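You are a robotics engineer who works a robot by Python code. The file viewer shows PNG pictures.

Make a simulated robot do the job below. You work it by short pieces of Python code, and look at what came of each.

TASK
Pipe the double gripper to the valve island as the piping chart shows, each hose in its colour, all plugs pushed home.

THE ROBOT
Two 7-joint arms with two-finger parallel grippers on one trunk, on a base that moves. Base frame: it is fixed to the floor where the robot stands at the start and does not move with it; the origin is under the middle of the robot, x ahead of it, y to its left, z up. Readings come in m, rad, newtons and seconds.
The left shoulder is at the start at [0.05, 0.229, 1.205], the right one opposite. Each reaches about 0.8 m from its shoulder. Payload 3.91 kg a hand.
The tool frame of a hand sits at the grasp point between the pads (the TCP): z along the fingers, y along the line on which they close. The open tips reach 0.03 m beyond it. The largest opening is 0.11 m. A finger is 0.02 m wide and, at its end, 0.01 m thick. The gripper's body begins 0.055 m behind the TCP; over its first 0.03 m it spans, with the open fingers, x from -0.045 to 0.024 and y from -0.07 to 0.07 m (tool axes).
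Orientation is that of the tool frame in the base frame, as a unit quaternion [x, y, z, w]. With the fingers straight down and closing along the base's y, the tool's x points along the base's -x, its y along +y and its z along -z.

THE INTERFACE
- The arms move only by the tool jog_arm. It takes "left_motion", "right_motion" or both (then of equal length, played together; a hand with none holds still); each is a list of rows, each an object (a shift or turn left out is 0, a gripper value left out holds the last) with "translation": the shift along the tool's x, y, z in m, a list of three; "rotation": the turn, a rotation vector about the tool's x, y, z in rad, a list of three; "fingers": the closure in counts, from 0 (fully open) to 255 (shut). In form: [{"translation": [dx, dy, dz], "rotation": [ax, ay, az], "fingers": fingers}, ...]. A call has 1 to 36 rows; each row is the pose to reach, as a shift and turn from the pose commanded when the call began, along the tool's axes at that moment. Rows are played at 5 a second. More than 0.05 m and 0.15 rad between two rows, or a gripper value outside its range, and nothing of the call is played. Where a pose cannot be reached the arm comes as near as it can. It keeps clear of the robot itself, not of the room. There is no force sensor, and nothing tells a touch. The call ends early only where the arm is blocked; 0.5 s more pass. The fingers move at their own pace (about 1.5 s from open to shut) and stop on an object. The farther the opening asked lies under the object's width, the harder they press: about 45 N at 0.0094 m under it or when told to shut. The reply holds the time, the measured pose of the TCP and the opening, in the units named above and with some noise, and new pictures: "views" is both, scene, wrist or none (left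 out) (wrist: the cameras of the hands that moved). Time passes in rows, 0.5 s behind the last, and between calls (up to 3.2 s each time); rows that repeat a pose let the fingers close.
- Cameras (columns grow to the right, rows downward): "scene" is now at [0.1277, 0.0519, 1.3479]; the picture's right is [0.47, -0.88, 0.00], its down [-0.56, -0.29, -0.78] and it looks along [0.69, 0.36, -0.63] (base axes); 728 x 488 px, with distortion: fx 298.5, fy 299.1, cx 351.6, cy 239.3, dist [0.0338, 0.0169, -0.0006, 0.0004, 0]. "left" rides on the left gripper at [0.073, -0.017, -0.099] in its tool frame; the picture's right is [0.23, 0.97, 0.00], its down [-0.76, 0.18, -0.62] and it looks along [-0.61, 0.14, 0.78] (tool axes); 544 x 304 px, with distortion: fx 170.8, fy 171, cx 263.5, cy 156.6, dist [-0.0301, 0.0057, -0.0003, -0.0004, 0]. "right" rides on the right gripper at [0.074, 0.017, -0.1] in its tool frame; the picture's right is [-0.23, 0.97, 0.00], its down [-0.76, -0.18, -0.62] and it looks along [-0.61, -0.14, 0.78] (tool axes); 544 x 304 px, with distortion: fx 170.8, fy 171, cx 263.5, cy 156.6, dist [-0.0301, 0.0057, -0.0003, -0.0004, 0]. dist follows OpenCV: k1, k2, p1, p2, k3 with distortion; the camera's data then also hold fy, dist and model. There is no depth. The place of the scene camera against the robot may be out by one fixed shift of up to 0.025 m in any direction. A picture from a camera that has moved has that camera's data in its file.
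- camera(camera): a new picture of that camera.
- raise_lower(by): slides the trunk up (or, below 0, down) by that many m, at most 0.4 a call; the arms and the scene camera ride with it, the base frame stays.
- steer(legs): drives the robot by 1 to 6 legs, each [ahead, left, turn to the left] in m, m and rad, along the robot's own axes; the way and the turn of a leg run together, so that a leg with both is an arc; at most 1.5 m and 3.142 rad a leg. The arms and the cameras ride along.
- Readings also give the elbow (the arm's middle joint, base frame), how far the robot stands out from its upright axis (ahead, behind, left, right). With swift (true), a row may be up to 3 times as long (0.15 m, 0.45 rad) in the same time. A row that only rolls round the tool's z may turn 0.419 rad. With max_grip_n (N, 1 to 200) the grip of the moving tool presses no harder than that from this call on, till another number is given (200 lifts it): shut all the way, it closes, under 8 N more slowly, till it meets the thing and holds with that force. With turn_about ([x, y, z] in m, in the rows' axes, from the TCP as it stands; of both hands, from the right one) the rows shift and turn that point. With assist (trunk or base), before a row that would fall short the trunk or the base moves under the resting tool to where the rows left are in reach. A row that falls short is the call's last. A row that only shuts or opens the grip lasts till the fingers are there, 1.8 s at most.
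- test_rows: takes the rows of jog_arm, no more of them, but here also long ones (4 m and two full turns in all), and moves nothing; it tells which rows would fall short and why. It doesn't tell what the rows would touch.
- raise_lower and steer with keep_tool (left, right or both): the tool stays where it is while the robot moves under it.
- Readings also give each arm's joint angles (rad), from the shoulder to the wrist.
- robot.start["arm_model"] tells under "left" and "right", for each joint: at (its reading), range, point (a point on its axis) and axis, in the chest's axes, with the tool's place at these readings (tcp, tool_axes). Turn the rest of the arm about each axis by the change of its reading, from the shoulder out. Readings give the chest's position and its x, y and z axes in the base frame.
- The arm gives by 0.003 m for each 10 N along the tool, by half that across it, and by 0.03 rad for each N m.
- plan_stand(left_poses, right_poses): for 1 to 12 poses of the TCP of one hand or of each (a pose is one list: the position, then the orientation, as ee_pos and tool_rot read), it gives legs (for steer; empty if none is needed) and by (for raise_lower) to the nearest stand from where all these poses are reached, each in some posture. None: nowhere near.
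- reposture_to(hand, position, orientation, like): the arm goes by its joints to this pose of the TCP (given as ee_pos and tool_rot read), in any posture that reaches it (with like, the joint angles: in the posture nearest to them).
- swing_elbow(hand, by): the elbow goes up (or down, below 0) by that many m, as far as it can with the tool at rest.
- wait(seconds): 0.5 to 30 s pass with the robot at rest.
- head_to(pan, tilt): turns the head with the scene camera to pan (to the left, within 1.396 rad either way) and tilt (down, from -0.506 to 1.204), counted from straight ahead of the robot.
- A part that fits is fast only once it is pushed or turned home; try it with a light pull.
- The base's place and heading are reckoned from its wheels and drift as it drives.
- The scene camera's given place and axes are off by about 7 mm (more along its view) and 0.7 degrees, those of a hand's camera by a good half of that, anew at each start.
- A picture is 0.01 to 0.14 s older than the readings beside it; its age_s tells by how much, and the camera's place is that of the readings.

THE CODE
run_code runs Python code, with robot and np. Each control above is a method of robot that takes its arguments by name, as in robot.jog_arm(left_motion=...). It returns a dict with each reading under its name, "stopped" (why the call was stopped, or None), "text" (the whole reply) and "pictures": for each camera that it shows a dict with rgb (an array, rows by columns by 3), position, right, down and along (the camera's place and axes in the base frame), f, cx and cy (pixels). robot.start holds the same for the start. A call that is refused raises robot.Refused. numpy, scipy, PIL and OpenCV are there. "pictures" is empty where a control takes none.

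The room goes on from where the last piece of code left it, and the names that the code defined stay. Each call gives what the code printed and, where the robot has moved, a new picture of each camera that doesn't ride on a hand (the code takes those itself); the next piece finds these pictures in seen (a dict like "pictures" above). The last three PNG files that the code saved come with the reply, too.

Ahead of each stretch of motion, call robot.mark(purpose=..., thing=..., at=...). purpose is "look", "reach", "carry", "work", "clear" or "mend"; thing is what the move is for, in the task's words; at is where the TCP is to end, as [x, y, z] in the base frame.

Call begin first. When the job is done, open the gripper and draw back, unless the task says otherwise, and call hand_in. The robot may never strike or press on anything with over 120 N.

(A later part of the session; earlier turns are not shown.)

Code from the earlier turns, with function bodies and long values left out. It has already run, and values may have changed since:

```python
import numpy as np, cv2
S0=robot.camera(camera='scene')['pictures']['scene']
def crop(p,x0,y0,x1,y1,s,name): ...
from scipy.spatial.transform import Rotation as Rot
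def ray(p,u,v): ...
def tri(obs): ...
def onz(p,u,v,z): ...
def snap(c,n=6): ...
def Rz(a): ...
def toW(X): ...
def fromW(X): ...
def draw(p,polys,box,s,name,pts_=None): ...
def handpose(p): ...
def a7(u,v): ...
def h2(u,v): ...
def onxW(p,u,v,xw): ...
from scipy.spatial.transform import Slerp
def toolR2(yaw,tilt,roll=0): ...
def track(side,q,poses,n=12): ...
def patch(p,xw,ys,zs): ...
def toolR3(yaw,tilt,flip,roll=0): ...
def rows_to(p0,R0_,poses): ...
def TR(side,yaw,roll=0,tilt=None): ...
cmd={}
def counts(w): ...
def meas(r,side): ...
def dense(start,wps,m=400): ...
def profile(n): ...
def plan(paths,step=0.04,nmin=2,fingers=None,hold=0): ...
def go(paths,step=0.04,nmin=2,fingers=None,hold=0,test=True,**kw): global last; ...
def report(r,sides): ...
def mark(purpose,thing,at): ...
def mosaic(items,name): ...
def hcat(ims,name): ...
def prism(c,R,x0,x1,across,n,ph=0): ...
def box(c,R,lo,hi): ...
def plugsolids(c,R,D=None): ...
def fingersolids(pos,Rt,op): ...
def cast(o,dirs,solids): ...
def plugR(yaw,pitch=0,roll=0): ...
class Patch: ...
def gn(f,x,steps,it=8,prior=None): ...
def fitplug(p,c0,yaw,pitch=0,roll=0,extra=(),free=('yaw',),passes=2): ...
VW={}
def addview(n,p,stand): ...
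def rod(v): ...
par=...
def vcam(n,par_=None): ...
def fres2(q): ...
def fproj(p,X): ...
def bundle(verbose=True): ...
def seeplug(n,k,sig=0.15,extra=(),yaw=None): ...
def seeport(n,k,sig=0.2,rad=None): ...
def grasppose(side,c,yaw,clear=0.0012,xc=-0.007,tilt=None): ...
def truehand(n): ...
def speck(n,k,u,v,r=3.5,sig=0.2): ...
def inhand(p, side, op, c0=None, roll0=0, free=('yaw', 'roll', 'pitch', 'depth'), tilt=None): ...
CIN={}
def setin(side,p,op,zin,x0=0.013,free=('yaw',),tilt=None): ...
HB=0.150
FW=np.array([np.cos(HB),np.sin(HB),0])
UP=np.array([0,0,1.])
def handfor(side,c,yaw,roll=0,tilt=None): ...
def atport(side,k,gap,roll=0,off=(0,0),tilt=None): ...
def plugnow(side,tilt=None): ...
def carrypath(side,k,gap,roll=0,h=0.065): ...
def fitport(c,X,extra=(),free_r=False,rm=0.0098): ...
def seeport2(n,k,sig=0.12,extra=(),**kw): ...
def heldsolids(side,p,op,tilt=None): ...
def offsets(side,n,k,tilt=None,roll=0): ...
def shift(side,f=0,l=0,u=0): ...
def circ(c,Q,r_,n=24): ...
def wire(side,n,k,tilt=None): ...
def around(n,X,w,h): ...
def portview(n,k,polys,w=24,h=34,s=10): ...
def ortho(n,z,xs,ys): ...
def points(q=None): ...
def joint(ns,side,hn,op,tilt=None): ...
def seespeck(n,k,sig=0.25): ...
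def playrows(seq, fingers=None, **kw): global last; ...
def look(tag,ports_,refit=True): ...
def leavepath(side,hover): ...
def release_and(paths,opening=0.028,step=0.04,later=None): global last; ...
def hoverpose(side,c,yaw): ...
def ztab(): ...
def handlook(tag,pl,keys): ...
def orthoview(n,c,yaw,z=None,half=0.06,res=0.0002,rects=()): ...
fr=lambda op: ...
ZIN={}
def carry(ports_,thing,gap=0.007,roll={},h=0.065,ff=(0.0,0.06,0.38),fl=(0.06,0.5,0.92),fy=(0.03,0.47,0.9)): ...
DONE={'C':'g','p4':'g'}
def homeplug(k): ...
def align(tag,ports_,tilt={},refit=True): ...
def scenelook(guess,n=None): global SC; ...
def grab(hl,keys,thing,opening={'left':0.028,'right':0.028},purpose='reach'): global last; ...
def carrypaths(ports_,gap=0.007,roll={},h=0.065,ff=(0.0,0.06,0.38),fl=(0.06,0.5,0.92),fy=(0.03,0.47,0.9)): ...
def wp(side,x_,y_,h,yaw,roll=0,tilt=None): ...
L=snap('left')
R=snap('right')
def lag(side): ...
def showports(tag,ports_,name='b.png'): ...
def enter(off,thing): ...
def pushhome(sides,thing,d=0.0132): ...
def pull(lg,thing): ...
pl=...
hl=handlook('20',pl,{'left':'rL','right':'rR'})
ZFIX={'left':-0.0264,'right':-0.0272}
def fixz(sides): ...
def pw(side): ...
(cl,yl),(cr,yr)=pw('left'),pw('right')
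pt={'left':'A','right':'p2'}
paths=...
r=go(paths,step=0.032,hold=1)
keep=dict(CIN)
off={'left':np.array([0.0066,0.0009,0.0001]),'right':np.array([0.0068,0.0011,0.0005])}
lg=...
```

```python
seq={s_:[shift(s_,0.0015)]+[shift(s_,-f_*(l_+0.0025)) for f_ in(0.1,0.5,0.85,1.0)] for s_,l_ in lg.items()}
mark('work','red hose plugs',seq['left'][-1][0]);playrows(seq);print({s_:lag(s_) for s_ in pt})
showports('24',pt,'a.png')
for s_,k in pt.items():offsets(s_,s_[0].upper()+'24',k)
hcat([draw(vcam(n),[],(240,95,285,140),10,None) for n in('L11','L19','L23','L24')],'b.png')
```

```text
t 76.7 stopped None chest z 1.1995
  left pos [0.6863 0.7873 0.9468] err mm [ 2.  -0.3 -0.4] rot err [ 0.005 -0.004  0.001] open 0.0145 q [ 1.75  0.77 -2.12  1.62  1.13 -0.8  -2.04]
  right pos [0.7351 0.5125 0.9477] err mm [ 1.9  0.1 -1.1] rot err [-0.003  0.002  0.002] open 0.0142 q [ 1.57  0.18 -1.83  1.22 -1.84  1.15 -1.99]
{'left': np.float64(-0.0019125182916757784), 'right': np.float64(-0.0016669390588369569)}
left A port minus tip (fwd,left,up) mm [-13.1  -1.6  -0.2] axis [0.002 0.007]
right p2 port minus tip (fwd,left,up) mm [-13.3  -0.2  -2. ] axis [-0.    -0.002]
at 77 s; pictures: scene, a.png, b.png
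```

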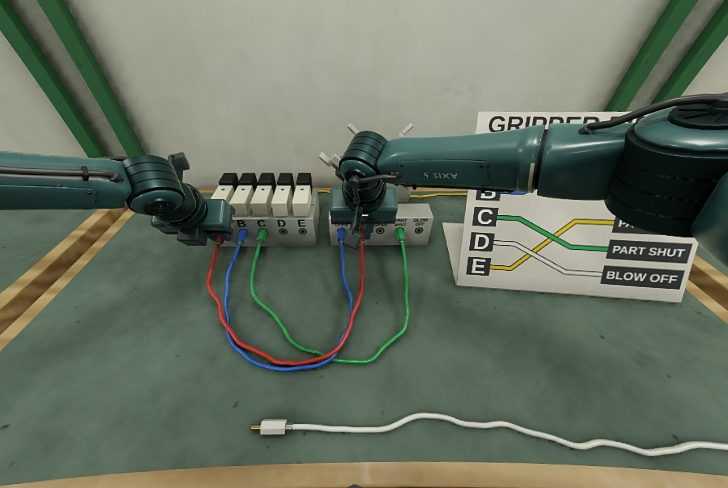

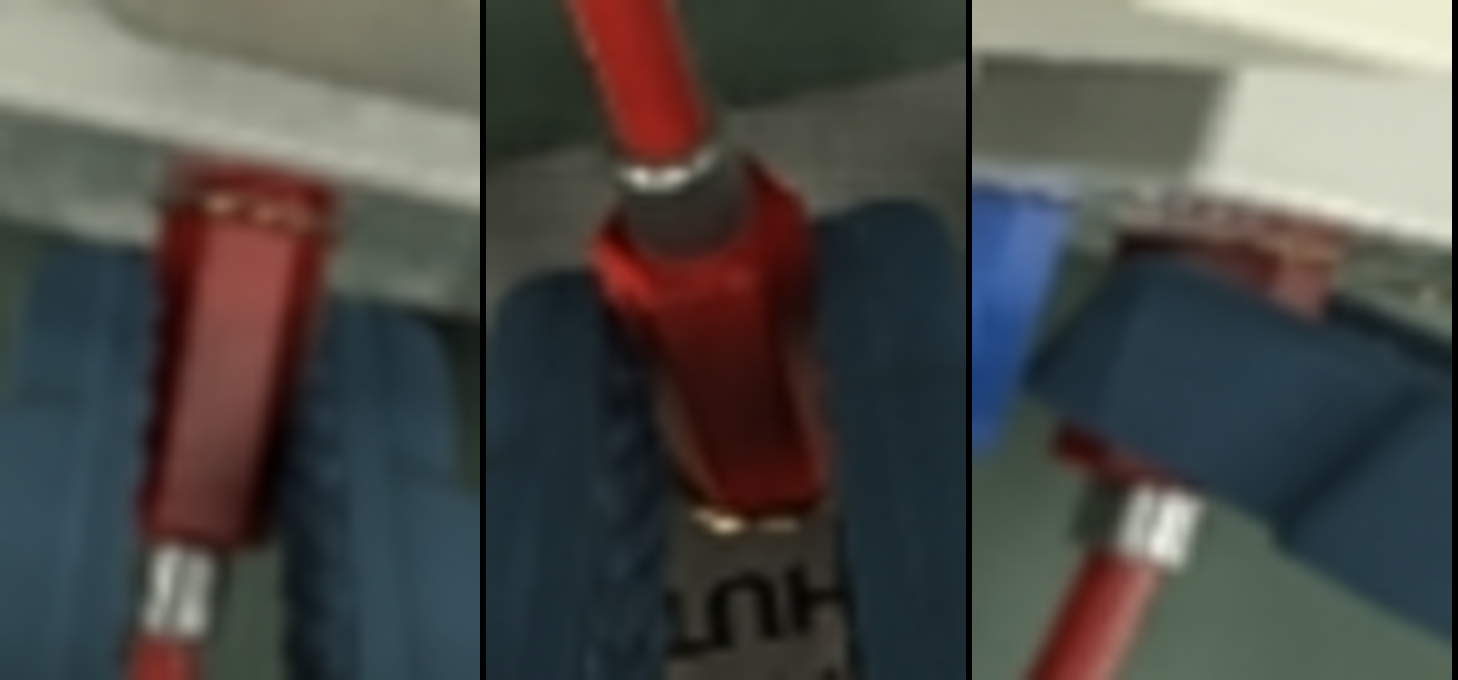

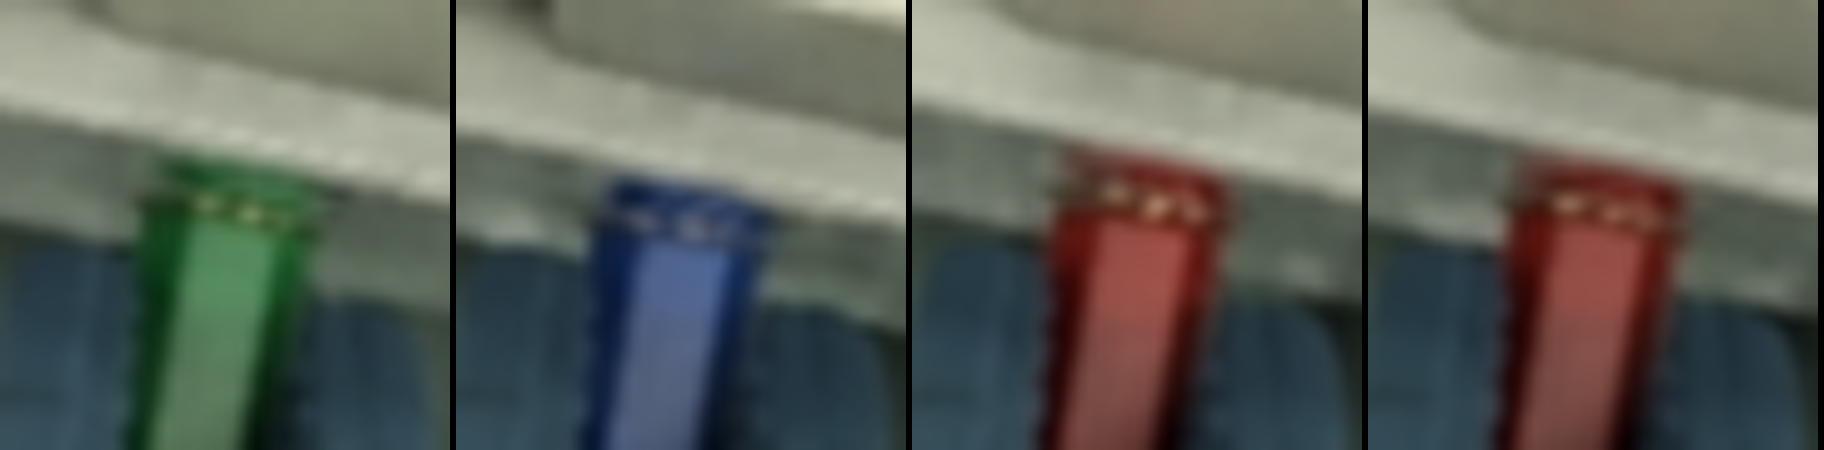

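```python
DONE.update(A='r',p2='r')
pl['wR']=(points()['wR'],-1.435)
paths={s_:leavepath(s_,hoverpose(s_,*pl['w'+s_[0].upper()])) for s_ in('left','right')}
for s_ in paths:
    for i in(1,2):paths[s_][i]=(paths[s_][i][0]+UP*0.012,paths[s_][i][1])
mark('reach','white hose',paths['left'][-1][0])
r=release_and(paths,opening=0.026,later=counts(0.03))
hl=handlook('25',pl,{'left':'wL','right':'wR'})
```

```text
Traceback (most recent call last):
  File "code52", line 8, in <module>
    r=release_and(paths,opening=0.026,later=counts(0.03))
  File "code33", line 22, in release_and
    t_=robot.test_rows(**rows)['text']
       ~~~~~~~~~~~~~~~^^^^^^^^
Refused: -428609 is not a number from 0 to 255
at 77 s; pictures: none, as the robot has not moved
```

```python
mark('reach','white hose',paths['left'][-1][0])
r=release_and(paths,opening=0.026,later=0.03)
hl=handlook('25',pl,{'left':'wL','right':'wR'})
L=VW['L25'][0];R=VW['R25'][0];crop(L,0,0,544,304,2,'b.png');crop(R,0,0,544,304,2,'c.png')
```

```text
Traceback (most recent call last):
  File "code53", line 3, in <module>
    r=release_and(paths,opening=0.026,later=0.03)
  File "code33", line 23, in release_and
    if 'every row is in reach' not in t_: raise RuntimeError(t_)
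                                          ^^^^^^^^^^^^^^^^^^^^^^
RuntimeError: right hand would fall short: row 14, 15 (row 14: joint 4 at its end (1 is at the shoulder); short by 0.02 m and 0.052 rad; another posture of the arm reaches the last pose; with assist the robot looks for a place from which the rows are in reach)
at 77 s; pictures: scene
```

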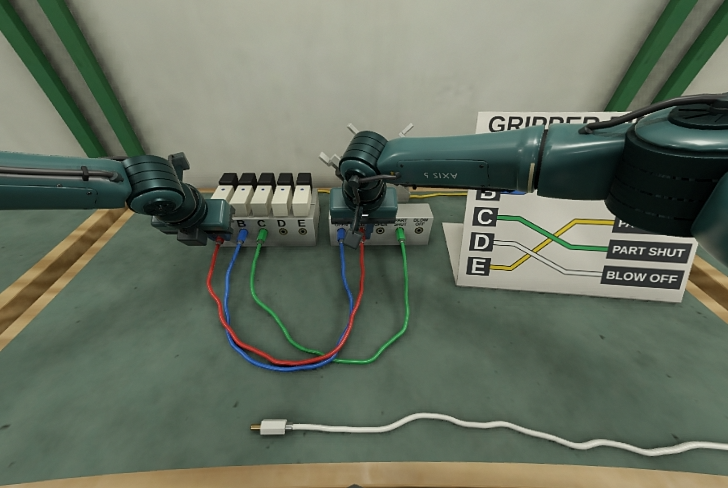

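```python
def viaW(side,hover,vias):
    p0,R0_=cmd[side];sl=Slerp([0,1],Rot.from_matrix([R0_,hover[1]]))
    return [(p0-FW*0.012+UP*0.028,R0_)]+[(fromW([x_,y_,z_]),sl(f).as_matrix()) for x_,y_,z_,f in vias]+[hover]
paths['right']=viaW('right',hoverpose('right',*pl['wR']),[(0.56,-0.11,1.005,0.22),(0.44,-0.41,1.0,0.72)])
mark('reach','white hose',paths['left'][-1][0])
r=release_and(paths,opening=0.026,later=0.03)
hl=handlook('25',pl,{'left':'wL','right':'wR'})
L=VW['L25'][0];R=VW['R25'][0];crop(L,0,0,544,304,2,'b.png');crop(R,0,0,544,304,2,'c.png')
```

```text
t 81.6 stopped None chest z 1.1992
  left pos [0.4042 0.5716 0.9517] err mm [0.9 1.  0.4] rot err [ 0.004 -0.001  0.   ] open 0.0304 q [ 1.72  0.1  -1.99  2.07  1.7  -1.68  0.32]
  right pos [ 0.4827 -0.0435  0.9503] err mm [ 0.4  0.5 -1.8] rot err [ 0.002 -0.002  0.003] open 0.0304 q [ 1.79  1.9  -2.    2.14 -2.12  1.54 -1.24]
wL vs expected mm [-0.1 -0.  -0.1] yaw 1.705 1.697 rms 3.4 hand err [ 0.2 -0.5  0.3]
wR vs expected mm [0.4 0.9 0. ] yaw -1.45 -1.435 rms 4.8 hand err [-0.  -0.9 -1.4]
at 82 s; pictures: scene, a.png, b.png, c.png
```

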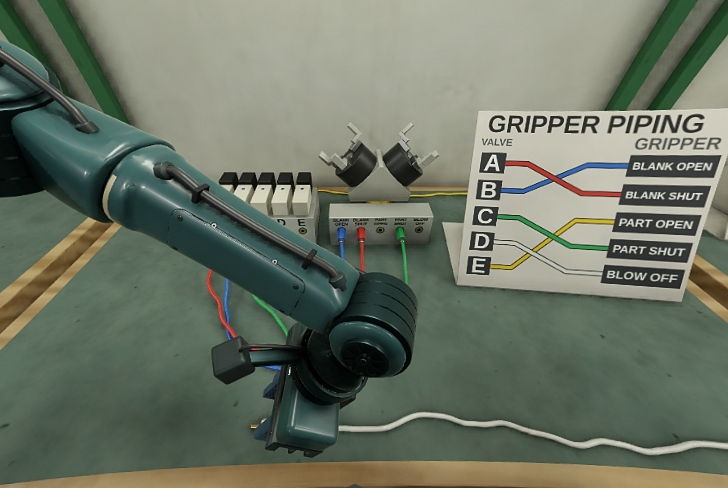

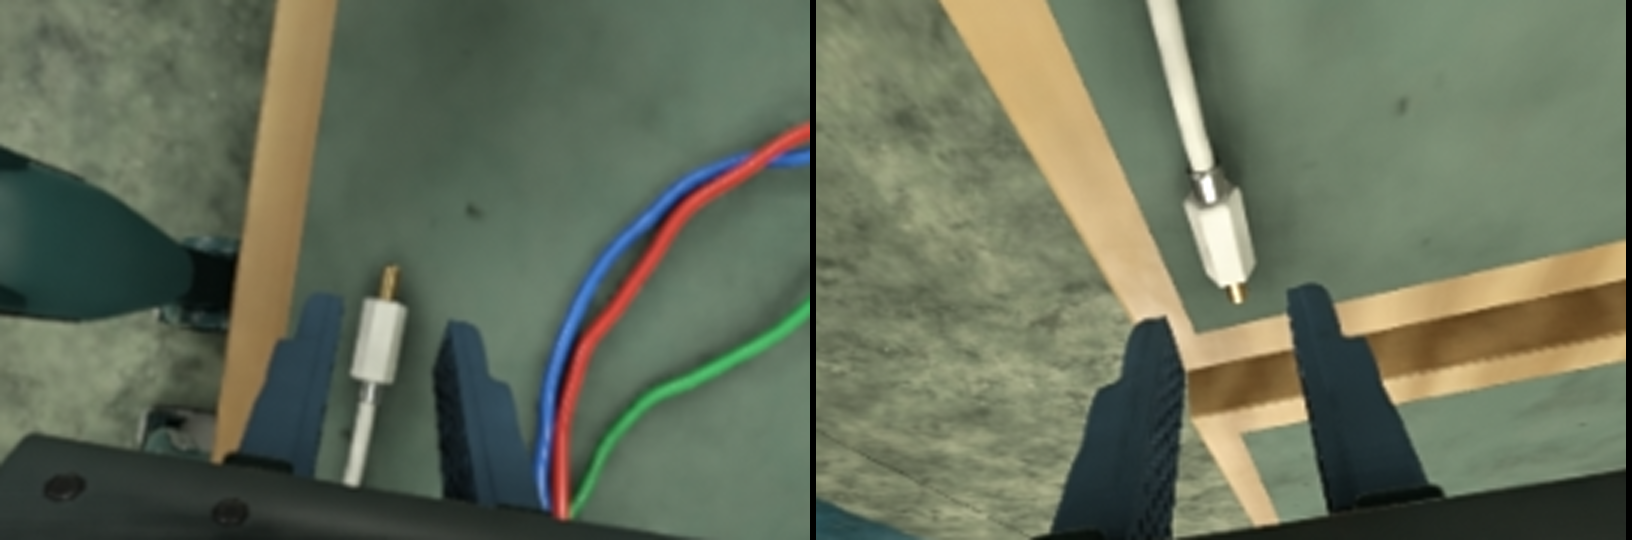

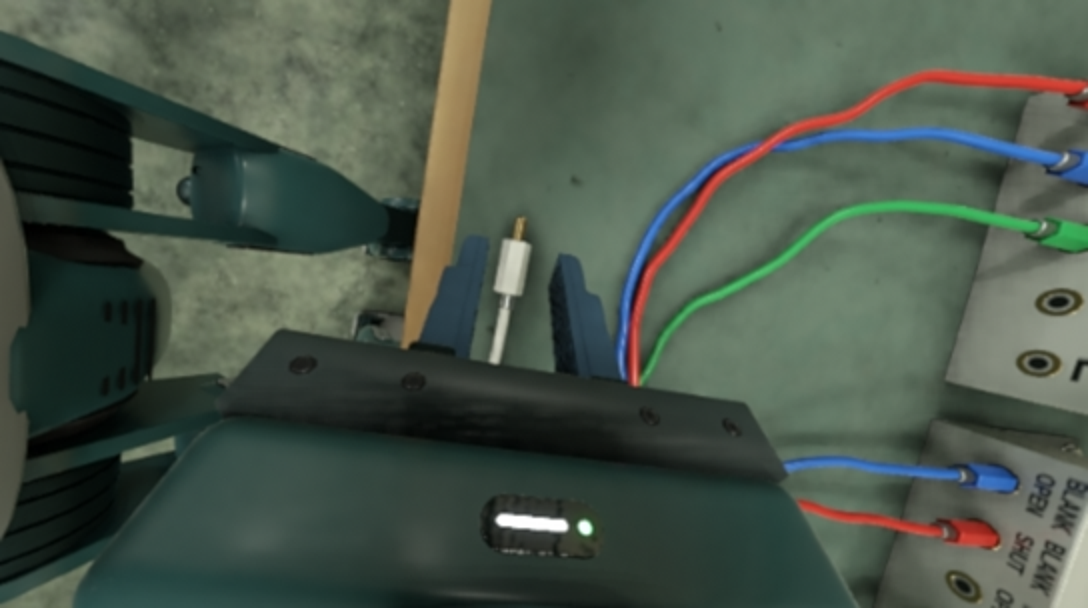

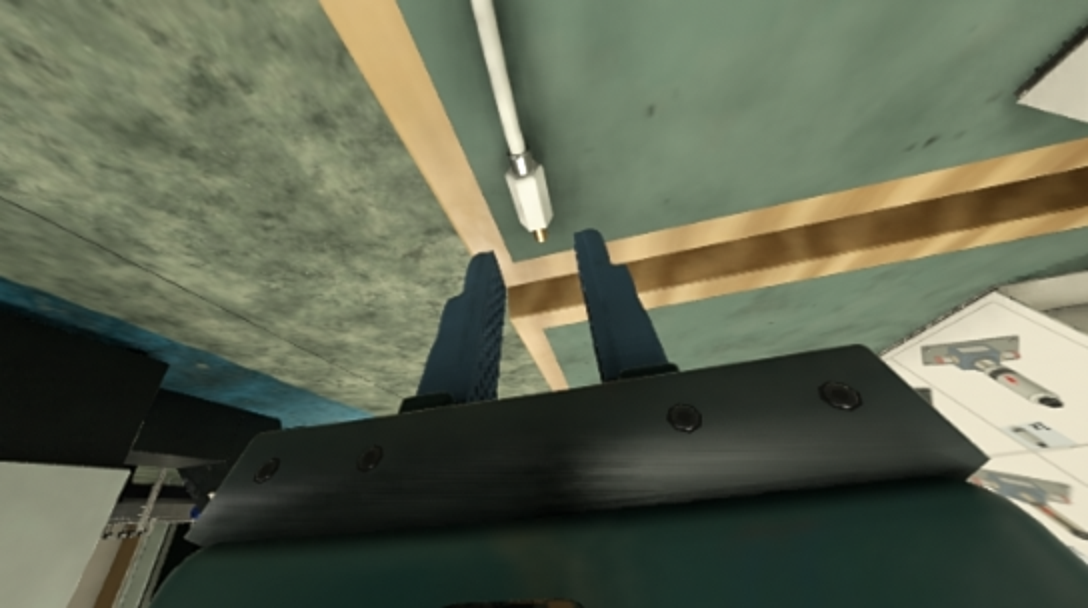

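```python
r=grab(hl,{'left':'wL','right':'wR'},'white hose plugs',{'left':0.03,'right':0.03});fixz(('left','right'))
assert 0.013<min(r['left_opening'],r['right_opening'])
(cl,yl),(cr,yr)=pw('left'),pw('right');print(cl,yl,cr,yr)
RO=-0.33
paths={'left':[wp('left',cl[0],cl[1],0.03,yl-0.04),wp('left',0.41,0.10,0.10,1.1),wp('left',0.51,0.12,0.135,0.52)],
       'right':[wp('right',cr[0]+0.002,cr[1]+0.008,0.035,yr+0.04),wp('right',0.40,-0.49,0.115,-1.12),wp('right',0.505,-0.32,0.15,-0.55,RO*0.5)]}
mark('carry','white hose',paths['left'][-1][0])
r=go(paths,step=0.028)
```

```text
t 83.7 stopped None chest z 1.193
  left pos [0.405  0.5696 0.9126] err mm [ 1.8 -1.2  0.5] rot err [ 0.004 -0.     0.002] open 0.0145 q [ 1.66  0.07 -2.06  2.02  1.63 -1.63  0.33]
  right pos [ 0.4841 -0.0431  0.9119] err mm [ 1.3 -0.5 -1. ] rot err [0.002 0.001 0.001] open 0.0147 q [ 1.7   1.84 -2.04  2.11 -2.15  1.43 -1.16]
left in hand [ 0.0164 -0.0001 -0.0253] yaw -0.074 pitch 0.000 rms 6.2 [259.8237 131.3138]
right in hand [ 0.0066 -0.0001 -0.0264] yaw 0.005 pitch 0.000 rms 6.0 [267.6151 129.6047]
left ZIN from readings -0.0253
left in hand [ 0.0165 -0.0003 -0.0261] yaw -0.071 pitch 0.000 rms 6.0 [259.8867 131.2321]
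right ZIN from readings -0.0264
right in hand [ 0.0073 -0.0002 -0.027 ] yaw 0.005 pitch 0.000 rms 6.0 [267.6281 129.5929]
[0.3555 0.0986 0.886 ] 1.5545496715003966 [ 0.3384 -0.5436  0.886 ] -1.6003681365486413
t 87.8 stopped None chest z 1.1936
  left pos [0.5369 0.6219 1.0466] err mm [-0.5 -0.3 -1.2] rot err [-0.    -0.004  0.002] open 0.0145 q [ 1.98  0.45 -1.92  2.14  1.32 -1.55 -0.95]
  right pos [0.6104 0.203  1.0629] err mm [ 1.8 -0.9 -0.3] rot err [ 0.003 -0.004  0.005] open 0.0147 q [ 1.83  1.1  -1.72  2.12 -1.82  1.72 -1.64]
at 88 s; pictures: scene, a.png
```

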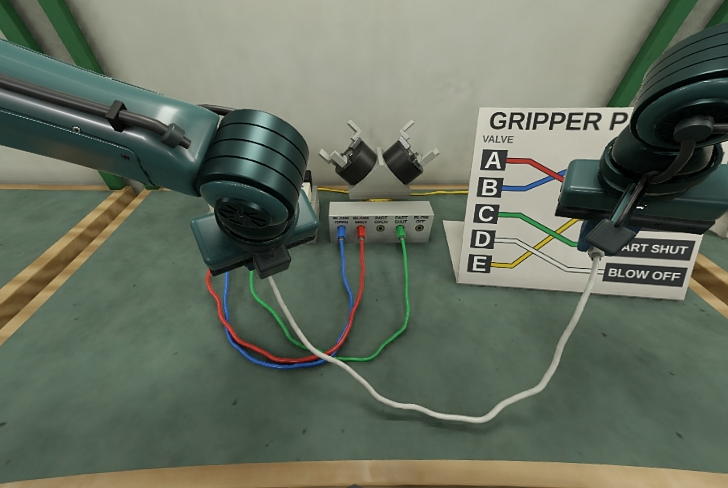

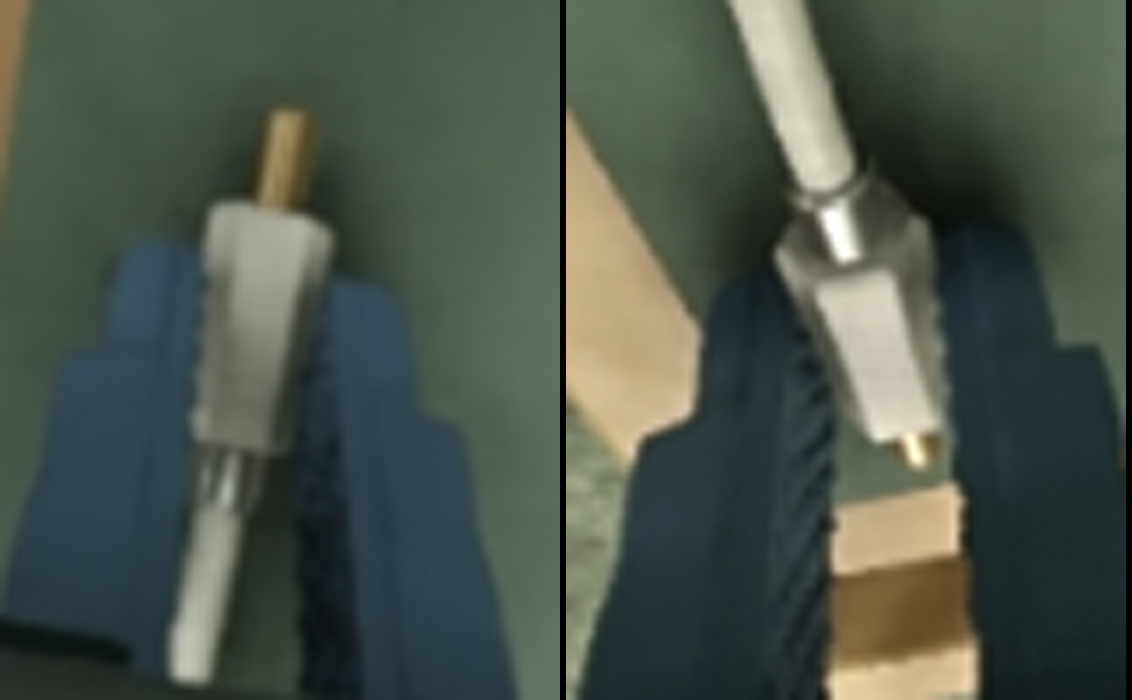

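```python
CIN['right']=np.array([0.0085,-0.0002,-0.0272]);CIN['left']=np.array([0.0161,-0.0001,-0.0262]);ZIN.update(left=-0.0262,right=-0.0272)
pt={'left':'D','right':'p5'}
paths={'right':[wp('right',0.575,-0.165,0.13,-0.10,RO),atport('right','p5',0.035,RO,off=(0,0.006)),atport('right','p5',0.007,RO)],
       'left':[wp('left',0.59,0.13,0.11,0.1),atport('left','D',0.032,off=(0,0.005)),atport('left','D',0.007,off=(-0.0005,0))]}
# clearance of the right gripper's corners to the chart, offline
def chartgap(p,R):
    g=[]
    for x_ in(-.045,.024):
        for y_ in(-.075,0,.075):
            for z_ in(-.055,-.085,-.11):
                X=toW(p+R@np.array([x_,y_,z_]));xc=0.583+0.11*(X[1]+0.2)+0.56*(X[2]-0.88);ye=-0.202-0.065*(X[2]-0.88)
                g.append(max((xc-X[0])*0.87,X[1]-ye))
    return min(g)
pp,RR,sl=dense(cmd['right'],paths['right'],30);print(np.round([chartgap(a,b) for a,b in zip(pp,RR.as_matrix())],3),chartgap(*atport('right','p5',-0.016,RO)))
mark('carry','white hose',paths['left'][-1][0])
assert min(chartgap(a,b) for a,b in zip(pp,RR.as_matrix()))>0.01
r=go(paths,step=0.032,hold=1)
assert min(r['left_opening'],r['right_opening'])>0.01
keep=dict(CIN);off=align('26',pt);print(keep,cmd['left'][0][2],cmd['right'][0][2],handpose(VW['L26'][0])[0],handpose(VW['R26'][0])[0])
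crop(VW['R26'][0],0,0,544,304,2,'b.png')
```

```text
[0.127 0.128 0.127 0.127 0.126 0.125 0.124 0.122 0.121 0.119 0.116 0.117 0.126 0.123 0.119 0.115 0.11  0.106 0.099 0.091 0.09  0.08  0.069 0.058
 0.047 0.037 0.028 0.025 0.025 0.024] 0.021131950871780155
t 90.8 stopped None chest z 1.1939
  right pos [0.7306 0.4007 0.9464] err mm [-0.7  1.9 -0.2] rot err [-0.002  0.003 -0.003] open 0.0147 q [ 1.58  0.36 -1.85  1.43 -2.02  1.42 -2.04]
  left pos [0.6843 0.6655 0.9473] err mm [ 0.8 -0.1  0.1] rot err [ 0.002 -0.     0.003] open 0.0145 q [ 1.72  0.52 -2.05  1.67  1.06 -0.98 -1.74]
L26 D dl,dz mm [-1.14 -2.74] 5.6 []
L26 E dl,dz mm [-1.75 -2.76] 5.6 []
left in hand [ 0.0166 -0.0001 -0.0262] yaw -0.024 pitch 0.000 rms 7.2 [259.7771 131.1479]
   slip mm [ 0.5 -0.   0. ] view corr [ 0.4  0.7  0.1  0.5 -0.3  0.2]
left D port minus tip (fwd,left,up) mm [ 6.9 -0.2  0.3] axis [0.006 0.001]
right in hand [ 0.0098 -0.0003 -0.0272] yaw -0.007 pitch 0.000 rms 8.1 [268.1046 131.271 ]
   slip mm [ 1.3 -0.1 -0. ] view corr [0. 0. 0. 0. 0. 0.]
right p5 port minus tip (fwd,left,up) mm [ 6.7 -1.9 -0. ] axis [-0.001 -0.004]
{'left': array([ 0.0161, -0.0001, -0.0262]), 'right': array([ 0.0085, -0.0002, -0.0272])} 0.9471734056005867 0.9466409487388799 [0.6831 0.6651 0.9468] [0.7313 0.4008 0.9468]
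at 91 s; pictures: scene, a.png, b.png
```

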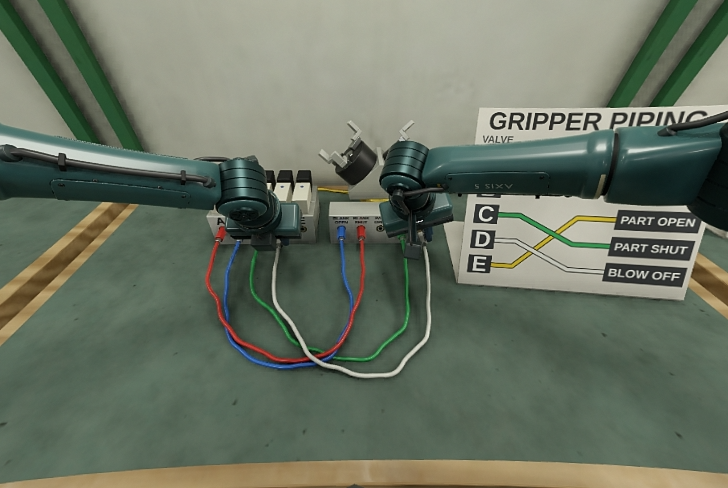

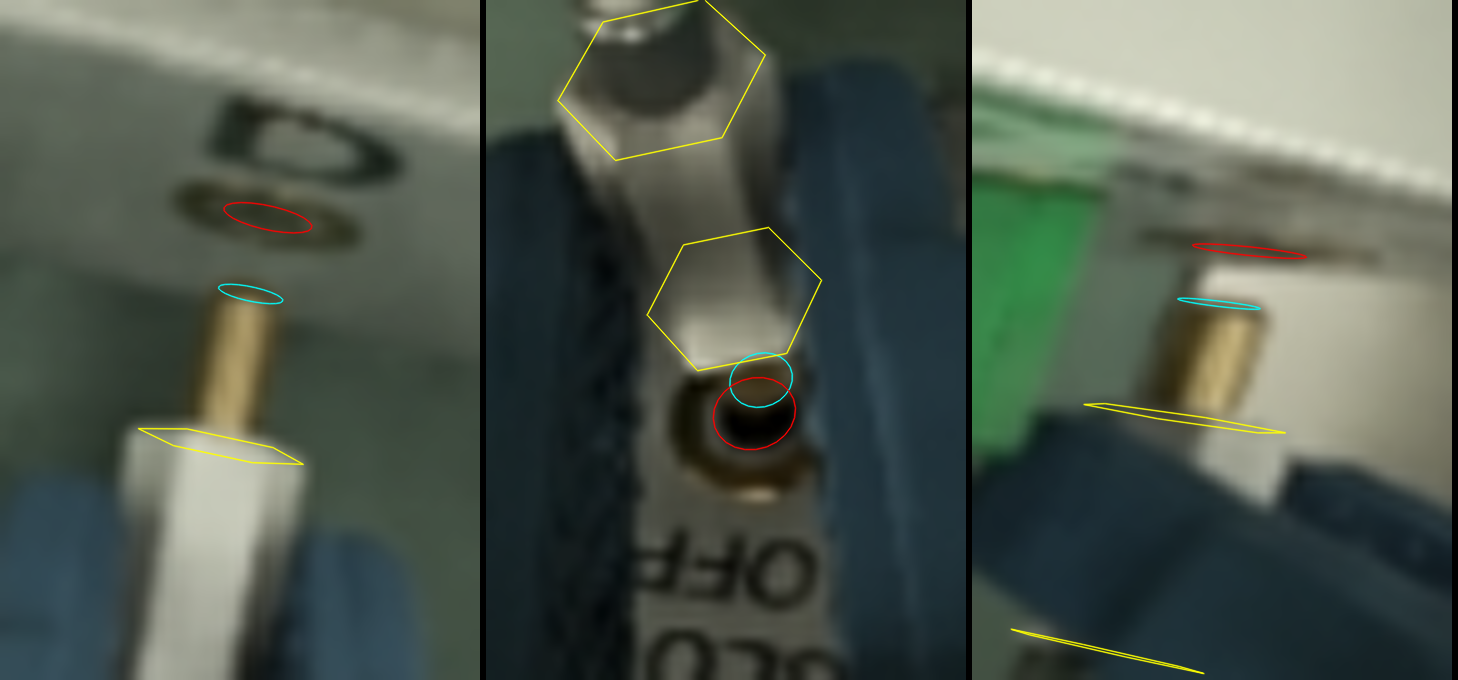

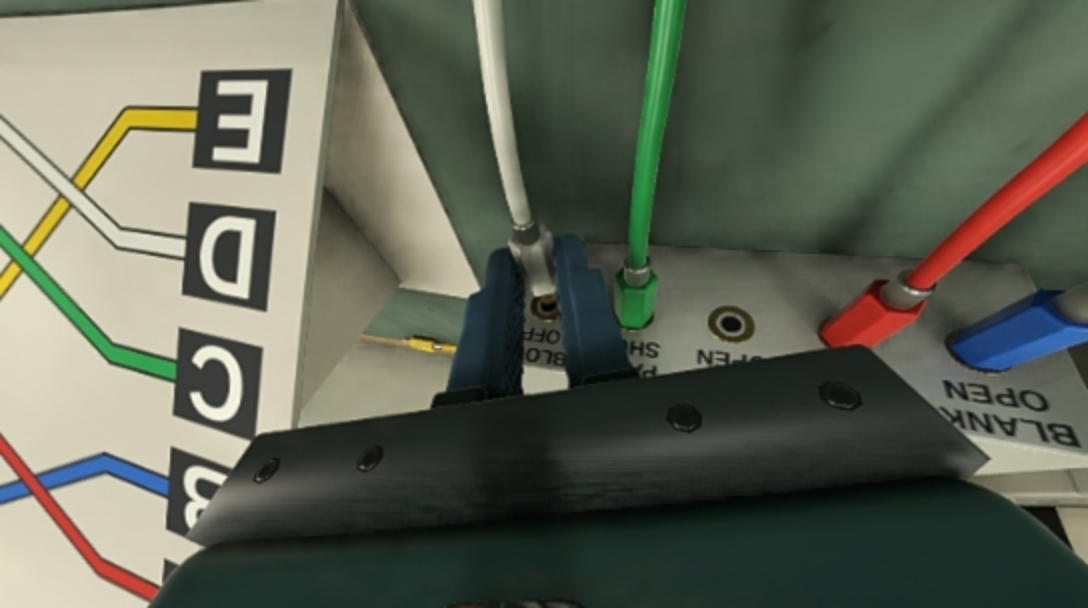

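```python
off={'left':np.array([0.0069,-0.0007,0.0003]),'right':np.array([0.007,-0.0011,0.0007])}
lg=enter(off,'white hose plugs');showports('27',pt,'a.png')
if max(lg.values())<0.0033:
    lg=pushhome(pt,'white hose plugs',d=0.0148);showports('28',pt,'b.png')
    for s_,k in pt.items():offsets(s_,s_[0].upper()+'28',k)
```

```text
t 92.1 stopped None chest z 1.1939
  left pos [0.6969 0.667  0.9469] err mm [ 0.5  0.2 -0.6] rot err [ 0.003  0.004 -0.001] open 0.0145 q [ 1.71  0.51 -2.04  1.61  1.09 -0.96 -1.8 ]
  right pos [0.7425 0.4005 0.9471] err mm [-1.8  0.8 -0.2] rot err [-0.003  0.007 -0.003] open 0.0147 q [ 1.58  0.35 -1.84  1.37 -2.01  1.4  -2.08]
lag {'left': np.float64(0.00042175664833393164), 'right': np.float64(0.0014052485582170318)}
t 93.3 stopped None chest z 1.1943
  left pos [0.7053 0.6692 0.9478] err mm [-5.7  0.1  0.3] rot err [0.005 0.015 0.002] open 0.0145 q [ 1.7   0.48 -2.03  1.55  1.13 -0.95 -1.85]
  right pos [0.7528 0.4017 0.9474] err mm [-6.1 -0.2  0.1] rot err [-0.004  0.015 -0.003] open 0.0147 q [ 1.57  0.32 -1.84  1.3  -1.99  1.39 -2.13]
lag {'left': np.float64(0.005851109477505344), 'right': np.float64(0.0058413831759704295)}
left D port minus tip (fwd,left,up) mm [-14.4   0.5   1. ] axis [ 0.001 -0.012]
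right p5 port minus tip (fwd,left,up) mm [-14.9   0.   -1.2] axis [-0.004 -0.014]
at 93 s; pictures: scene, a.png, b.png
```

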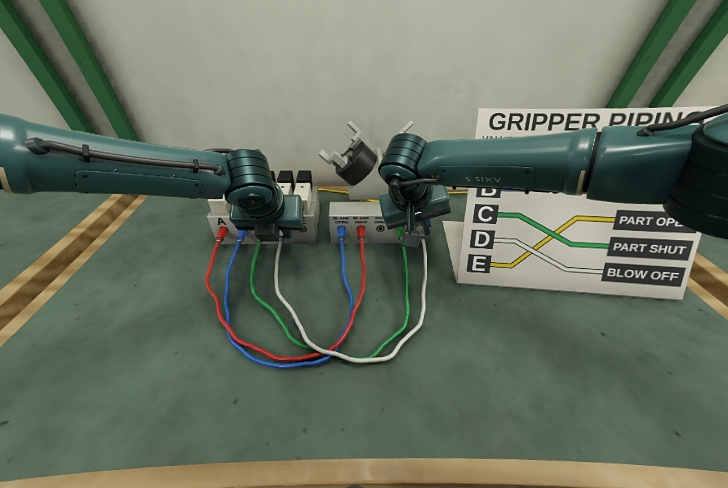

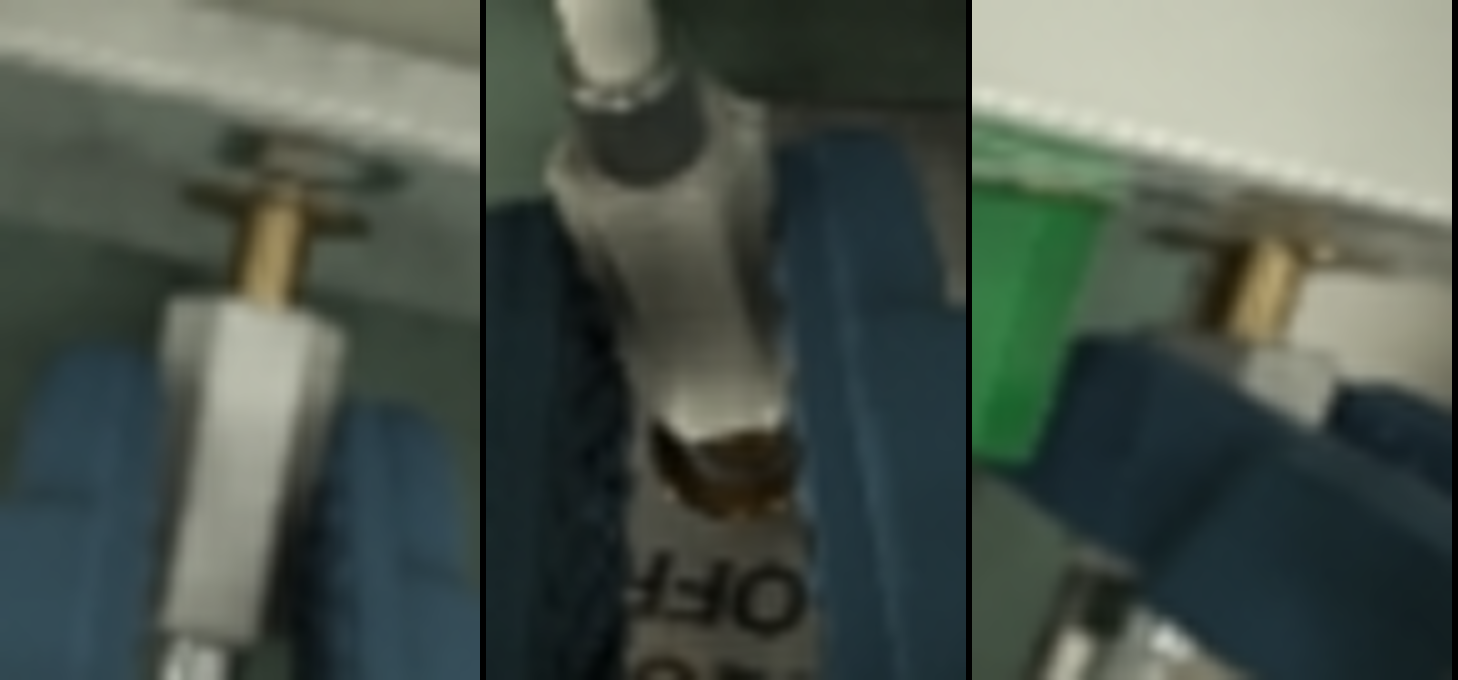

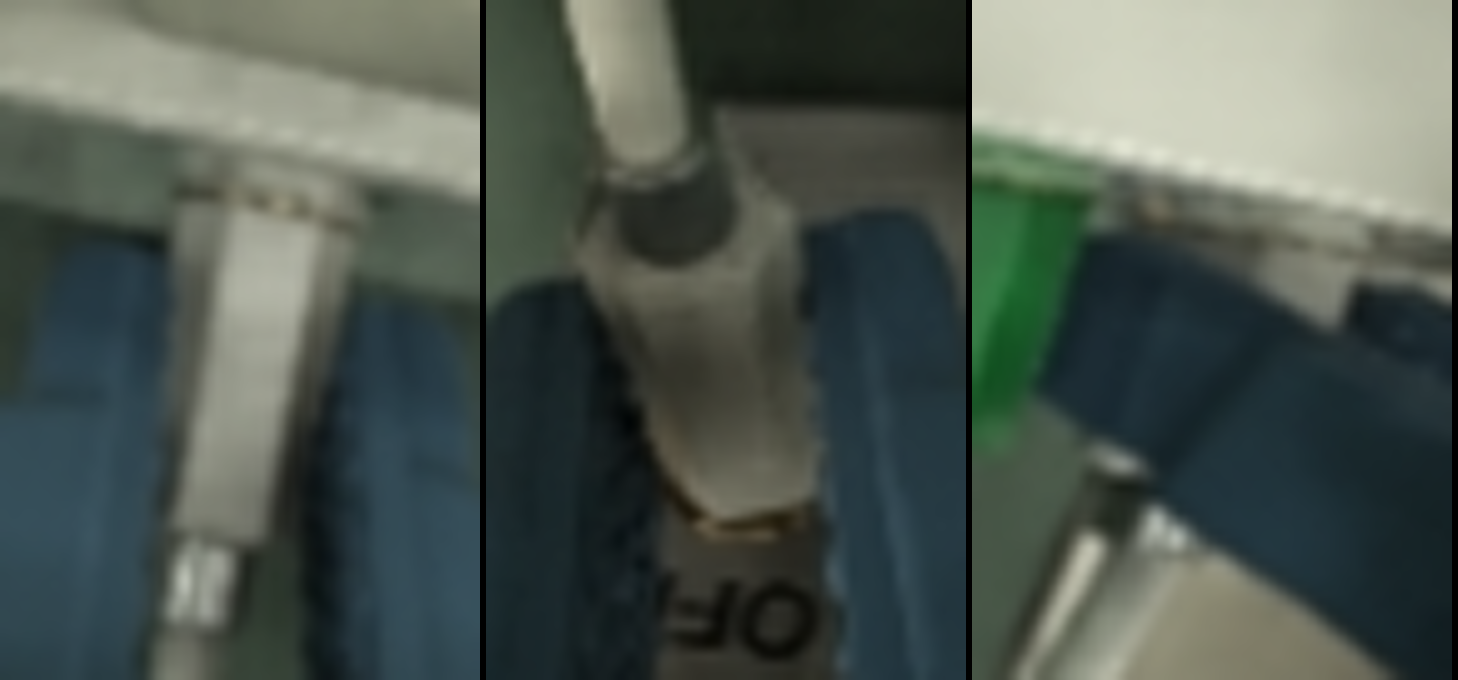

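```python
lg=pull(lg,'white hose plugs');showports('29',pt,'a.png')
for s_,k in pt.items():offsets(s_,s_[0].upper()+'29',k)
DONE.update(D='w',p5='w')
c=vcam('L4');f=fitplug(c,onz(c,472,201.5,par['zp'][0]),HB+np.pi/2,passes=3);X=onz(c,*f['uv'],par['zp'][0]);print('yellow left',X,toW(X),f['yaw']-HB,f['rms'])
yL=X
print('band inner',toW(onz(c,452+(1240-972)/12,175+130/12,ztab())),toW(onz(c,452+(1290-972)/12,175,ztab())),'band outer',toW(onz(c,452+(1395-972)/12,175,ztab())))
print('island back left bottom',toW(onz(c,364+562/7,180+207/7,ztab())))
for nm in('L4','L5','L14','L20','L25'):print(nm,toW(vcam(nm)['position'])-[0.0765,0,0])
ims=[cv2.resize(VW[n][0]['rgb'][:,:240],None,fx=2,fy=2,interpolation=cv2.INTER_CUBIC) for n in('L4','L20','L12','L25')]
hcat(ims,'b.png')
```

```text
t 94.2 stopped None chest z 1.1894
  left pos [0.7049 0.6692 0.9473] err mm [ 1.9  1.4 -0.2] rot err [0.004 0.002 0.003] open 0.0145 q [ 1.74  0.48 -2.07  1.58  1.13 -0.94 -1.81]
  right pos [0.7524 0.4014 0.947 ] err mm [ 1.5  0.7 -0.3] rot err [ 0.001 -0.004  0.003] open 0.0147 q [ 1.58  0.34 -1.84  1.34 -2.01  1.39 -2.1 ]
lag {'left': np.float64(-0.001819540138176269), 'right': np.float64(-0.0018578266785788898)}
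left D port minus tip (fwd,left,up) mm [-14.2  -0.1  -0.1] axis [-0.     0.001]
right p5 port minus tip (fwd,left,up) mm [-14.8  -0.1  -1.1] axis [-0.  0.]
yellow left [0.9132 0.8694 0.8867] [0.9049 0.2983 0.8867] 1.5479124587560762 4.654491593854677
band inner [0.9145 0.3292 0.8794] [0.9163 0.3522 0.8794] band outer [0.9384 0.3557 0.8794]
island back left bottom [0.8583 0.2716 0.8794]
L4 [0.3627 0.341  1.1477]
L5 [0.3617 0.34   1.0476]
L14 [0.3515 0.1404 1.0865]
L20 [0.3352 0.2311 1.084 ]
L25 [0.2638 0.0915 1.0851]
at 94 s; pictures: scene, a.png, b.png
```

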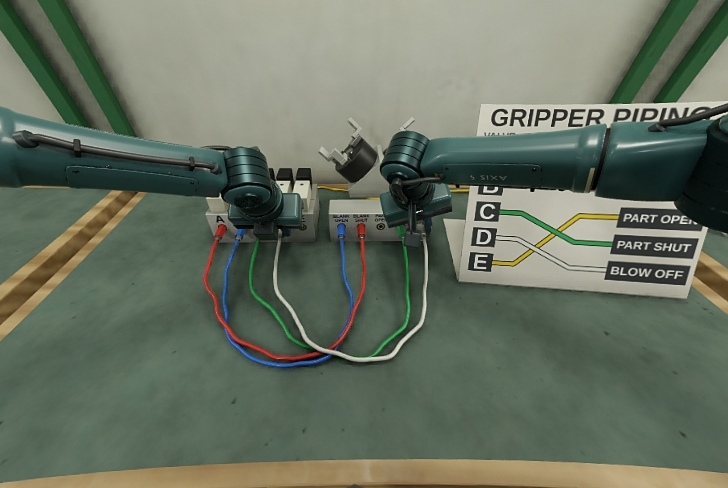

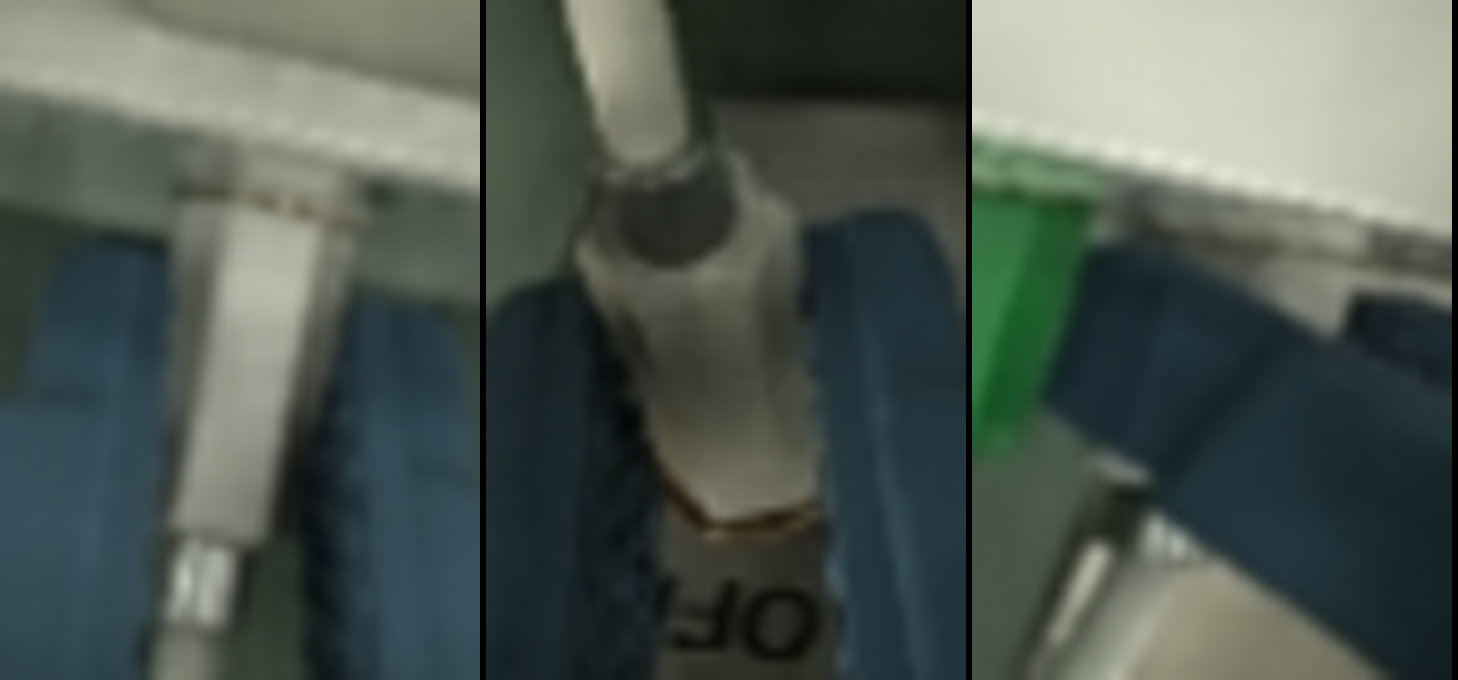

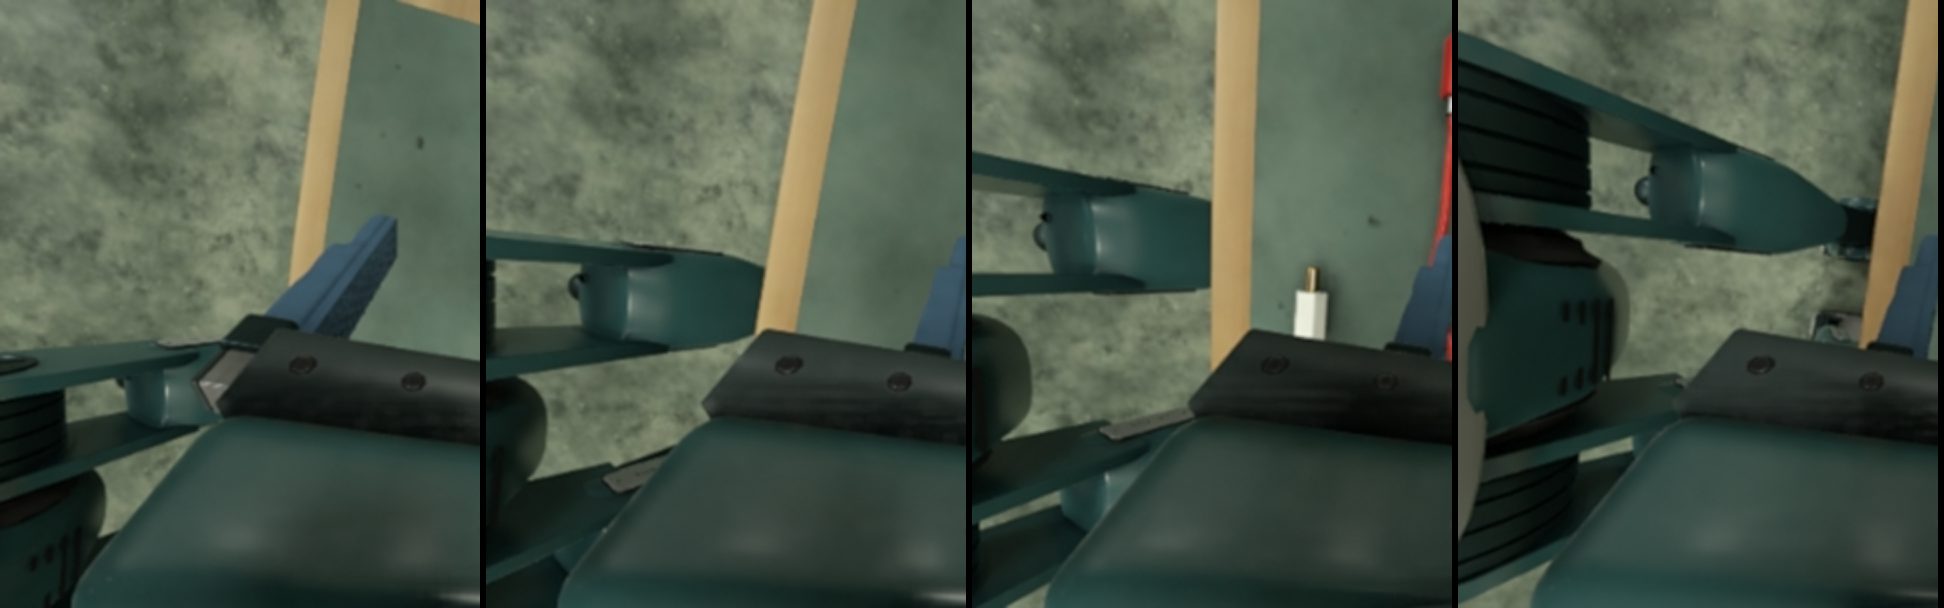

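```python
C2=np.array([0.1405,0.447,0])
def toR(X):return (np.array(X)-C2)@Rz(0.154)
def line(n,u,v):
    o,d_=ray(vcam(n),u/2-.5,v/2-.5);o=toR(o);d_=d_@Rz(0.154)
    print(n,(u,v),[tuple(np.round((o+d_*(z-o[2])/d_[2])[:2],3).tolist()) for z in(1.0,0.95,0.9,0.85,0.8,0.75,0.7)])
print('z 1.0 .95 .9 .85 .8 .75 .7')
line('L25',171,300);line('L12',59,360);line('L20',60,420);line('L4',105,500)
line('L25',154,330);line('L25',26,270);line('L25',131,160);line('L4',66,410);line('L20',9,290)
print('vent',toR(tri([(vcam('L25'),*h2(109,313)),(vcam('L4'),*h2(33,563))])[0]),tri([(vcam('L25'),*h2(109,313)),(vcam('L4'),*h2(33,563))])[1])
o=[(vcam('L25'),*h2(182,190)),(vcam('L12'),*h2(68,235)),(vcam('L20'),*h2(88,287))];print('knee bolt',toR(tri(o)[0]),tri(o)[1])
c=vcam('L4');print('island top back left',toW(onz(c,364+803/7,180+315/7,0.955)),'solenoid',toW(onz(c,364+1068/7,180+485/7,0.997)),'top front left',toW(onz(c,364+372/7,180+252/7,0.955)))
crop(VW['L25'][0],0,0,180,304,4,'a.png');crop(S0,0,200,728,488,2,'b.png')
```

```text
z 1.0 .95 .9 .85 .8 .75 .7
L25 (171, 300) [(0.194, 0.073), (0.154, 0.063), (0.113, 0.052), (0.072, 0.041), (0.031, 0.03), (-0.009, 0.02), (-0.05, 0.009)]
L12 (59, 360) [(0.264, 0.102), (0.209, 0.084), (0.153, 0.067), (0.098, 0.049), (0.043, 0.032), (-0.013, 0.015), (-0.068, -0.003)]
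L20 (60, 420) [(0.248, 0.176), (0.196, 0.144), (0.144, 0.111), (0.093, 0.079), (0.041, 0.046), (-0.011, 0.013), (-0.063, -0.019)]
L4 (105, 500) [(0.224, 0.219), (0.177, 0.177), (0.13, 0.136), (0.083, 0.094), (0.036, 0.053), (-0.011, 0.011), (-0.058, -0.03)]
L25 (154, 330) [(0.191, 0.066), (0.149, 0.051), (0.106, 0.036), (0.063, 0.02), (0.021, 0.005), (-0.022, -0.01), (-0.065, -0.025)]
L25 (26, 270) [(0.166, 0.075), (0.108, 0.066), (0.05, 0.056), (-0.008, 0.047), (-0.065, 0.037), (-0.123, 0.028), (-0.181, 0.018)]
L25 (131, 160) [(0.185, 0.102), (0.138, 0.109), (0.092, 0.115), (0.045, 0.122), (-0.001, 0.128), (-0.047, 0.135), (-0.094, 0.141)]
L4 (66, 410) [(0.208, 0.256), (0.156, 0.227), (0.104, 0.199), (0.052, 0.17), (-0.001, 0.141), (-0.053, 0.112), (-0.105, 0.083)]
L20 (9, 290) [(0.237, 0.204), (0.178, 0.188), (0.119, 0.172), (0.06, 0.156), (0.002, 0.14), (-0.057, 0.124), (-0.116, 0.107)]
vent [0.0283 0.0254 0.8433] [[-2.2, -0.2], [1.9, -0.5]]
knee bolt [-0.052   0.1239  0.6973] [[-1.6, -1.5], [2.3, 0.8], [-0.2, 0.5]]
island top back left [0.8128 0.2752 0.955 ] solenoid [0.8041 0.2647 0.997 ] top front left [0.6971 0.2765 0.955 ]
at 94 s; pictures: a.png, b.png
```

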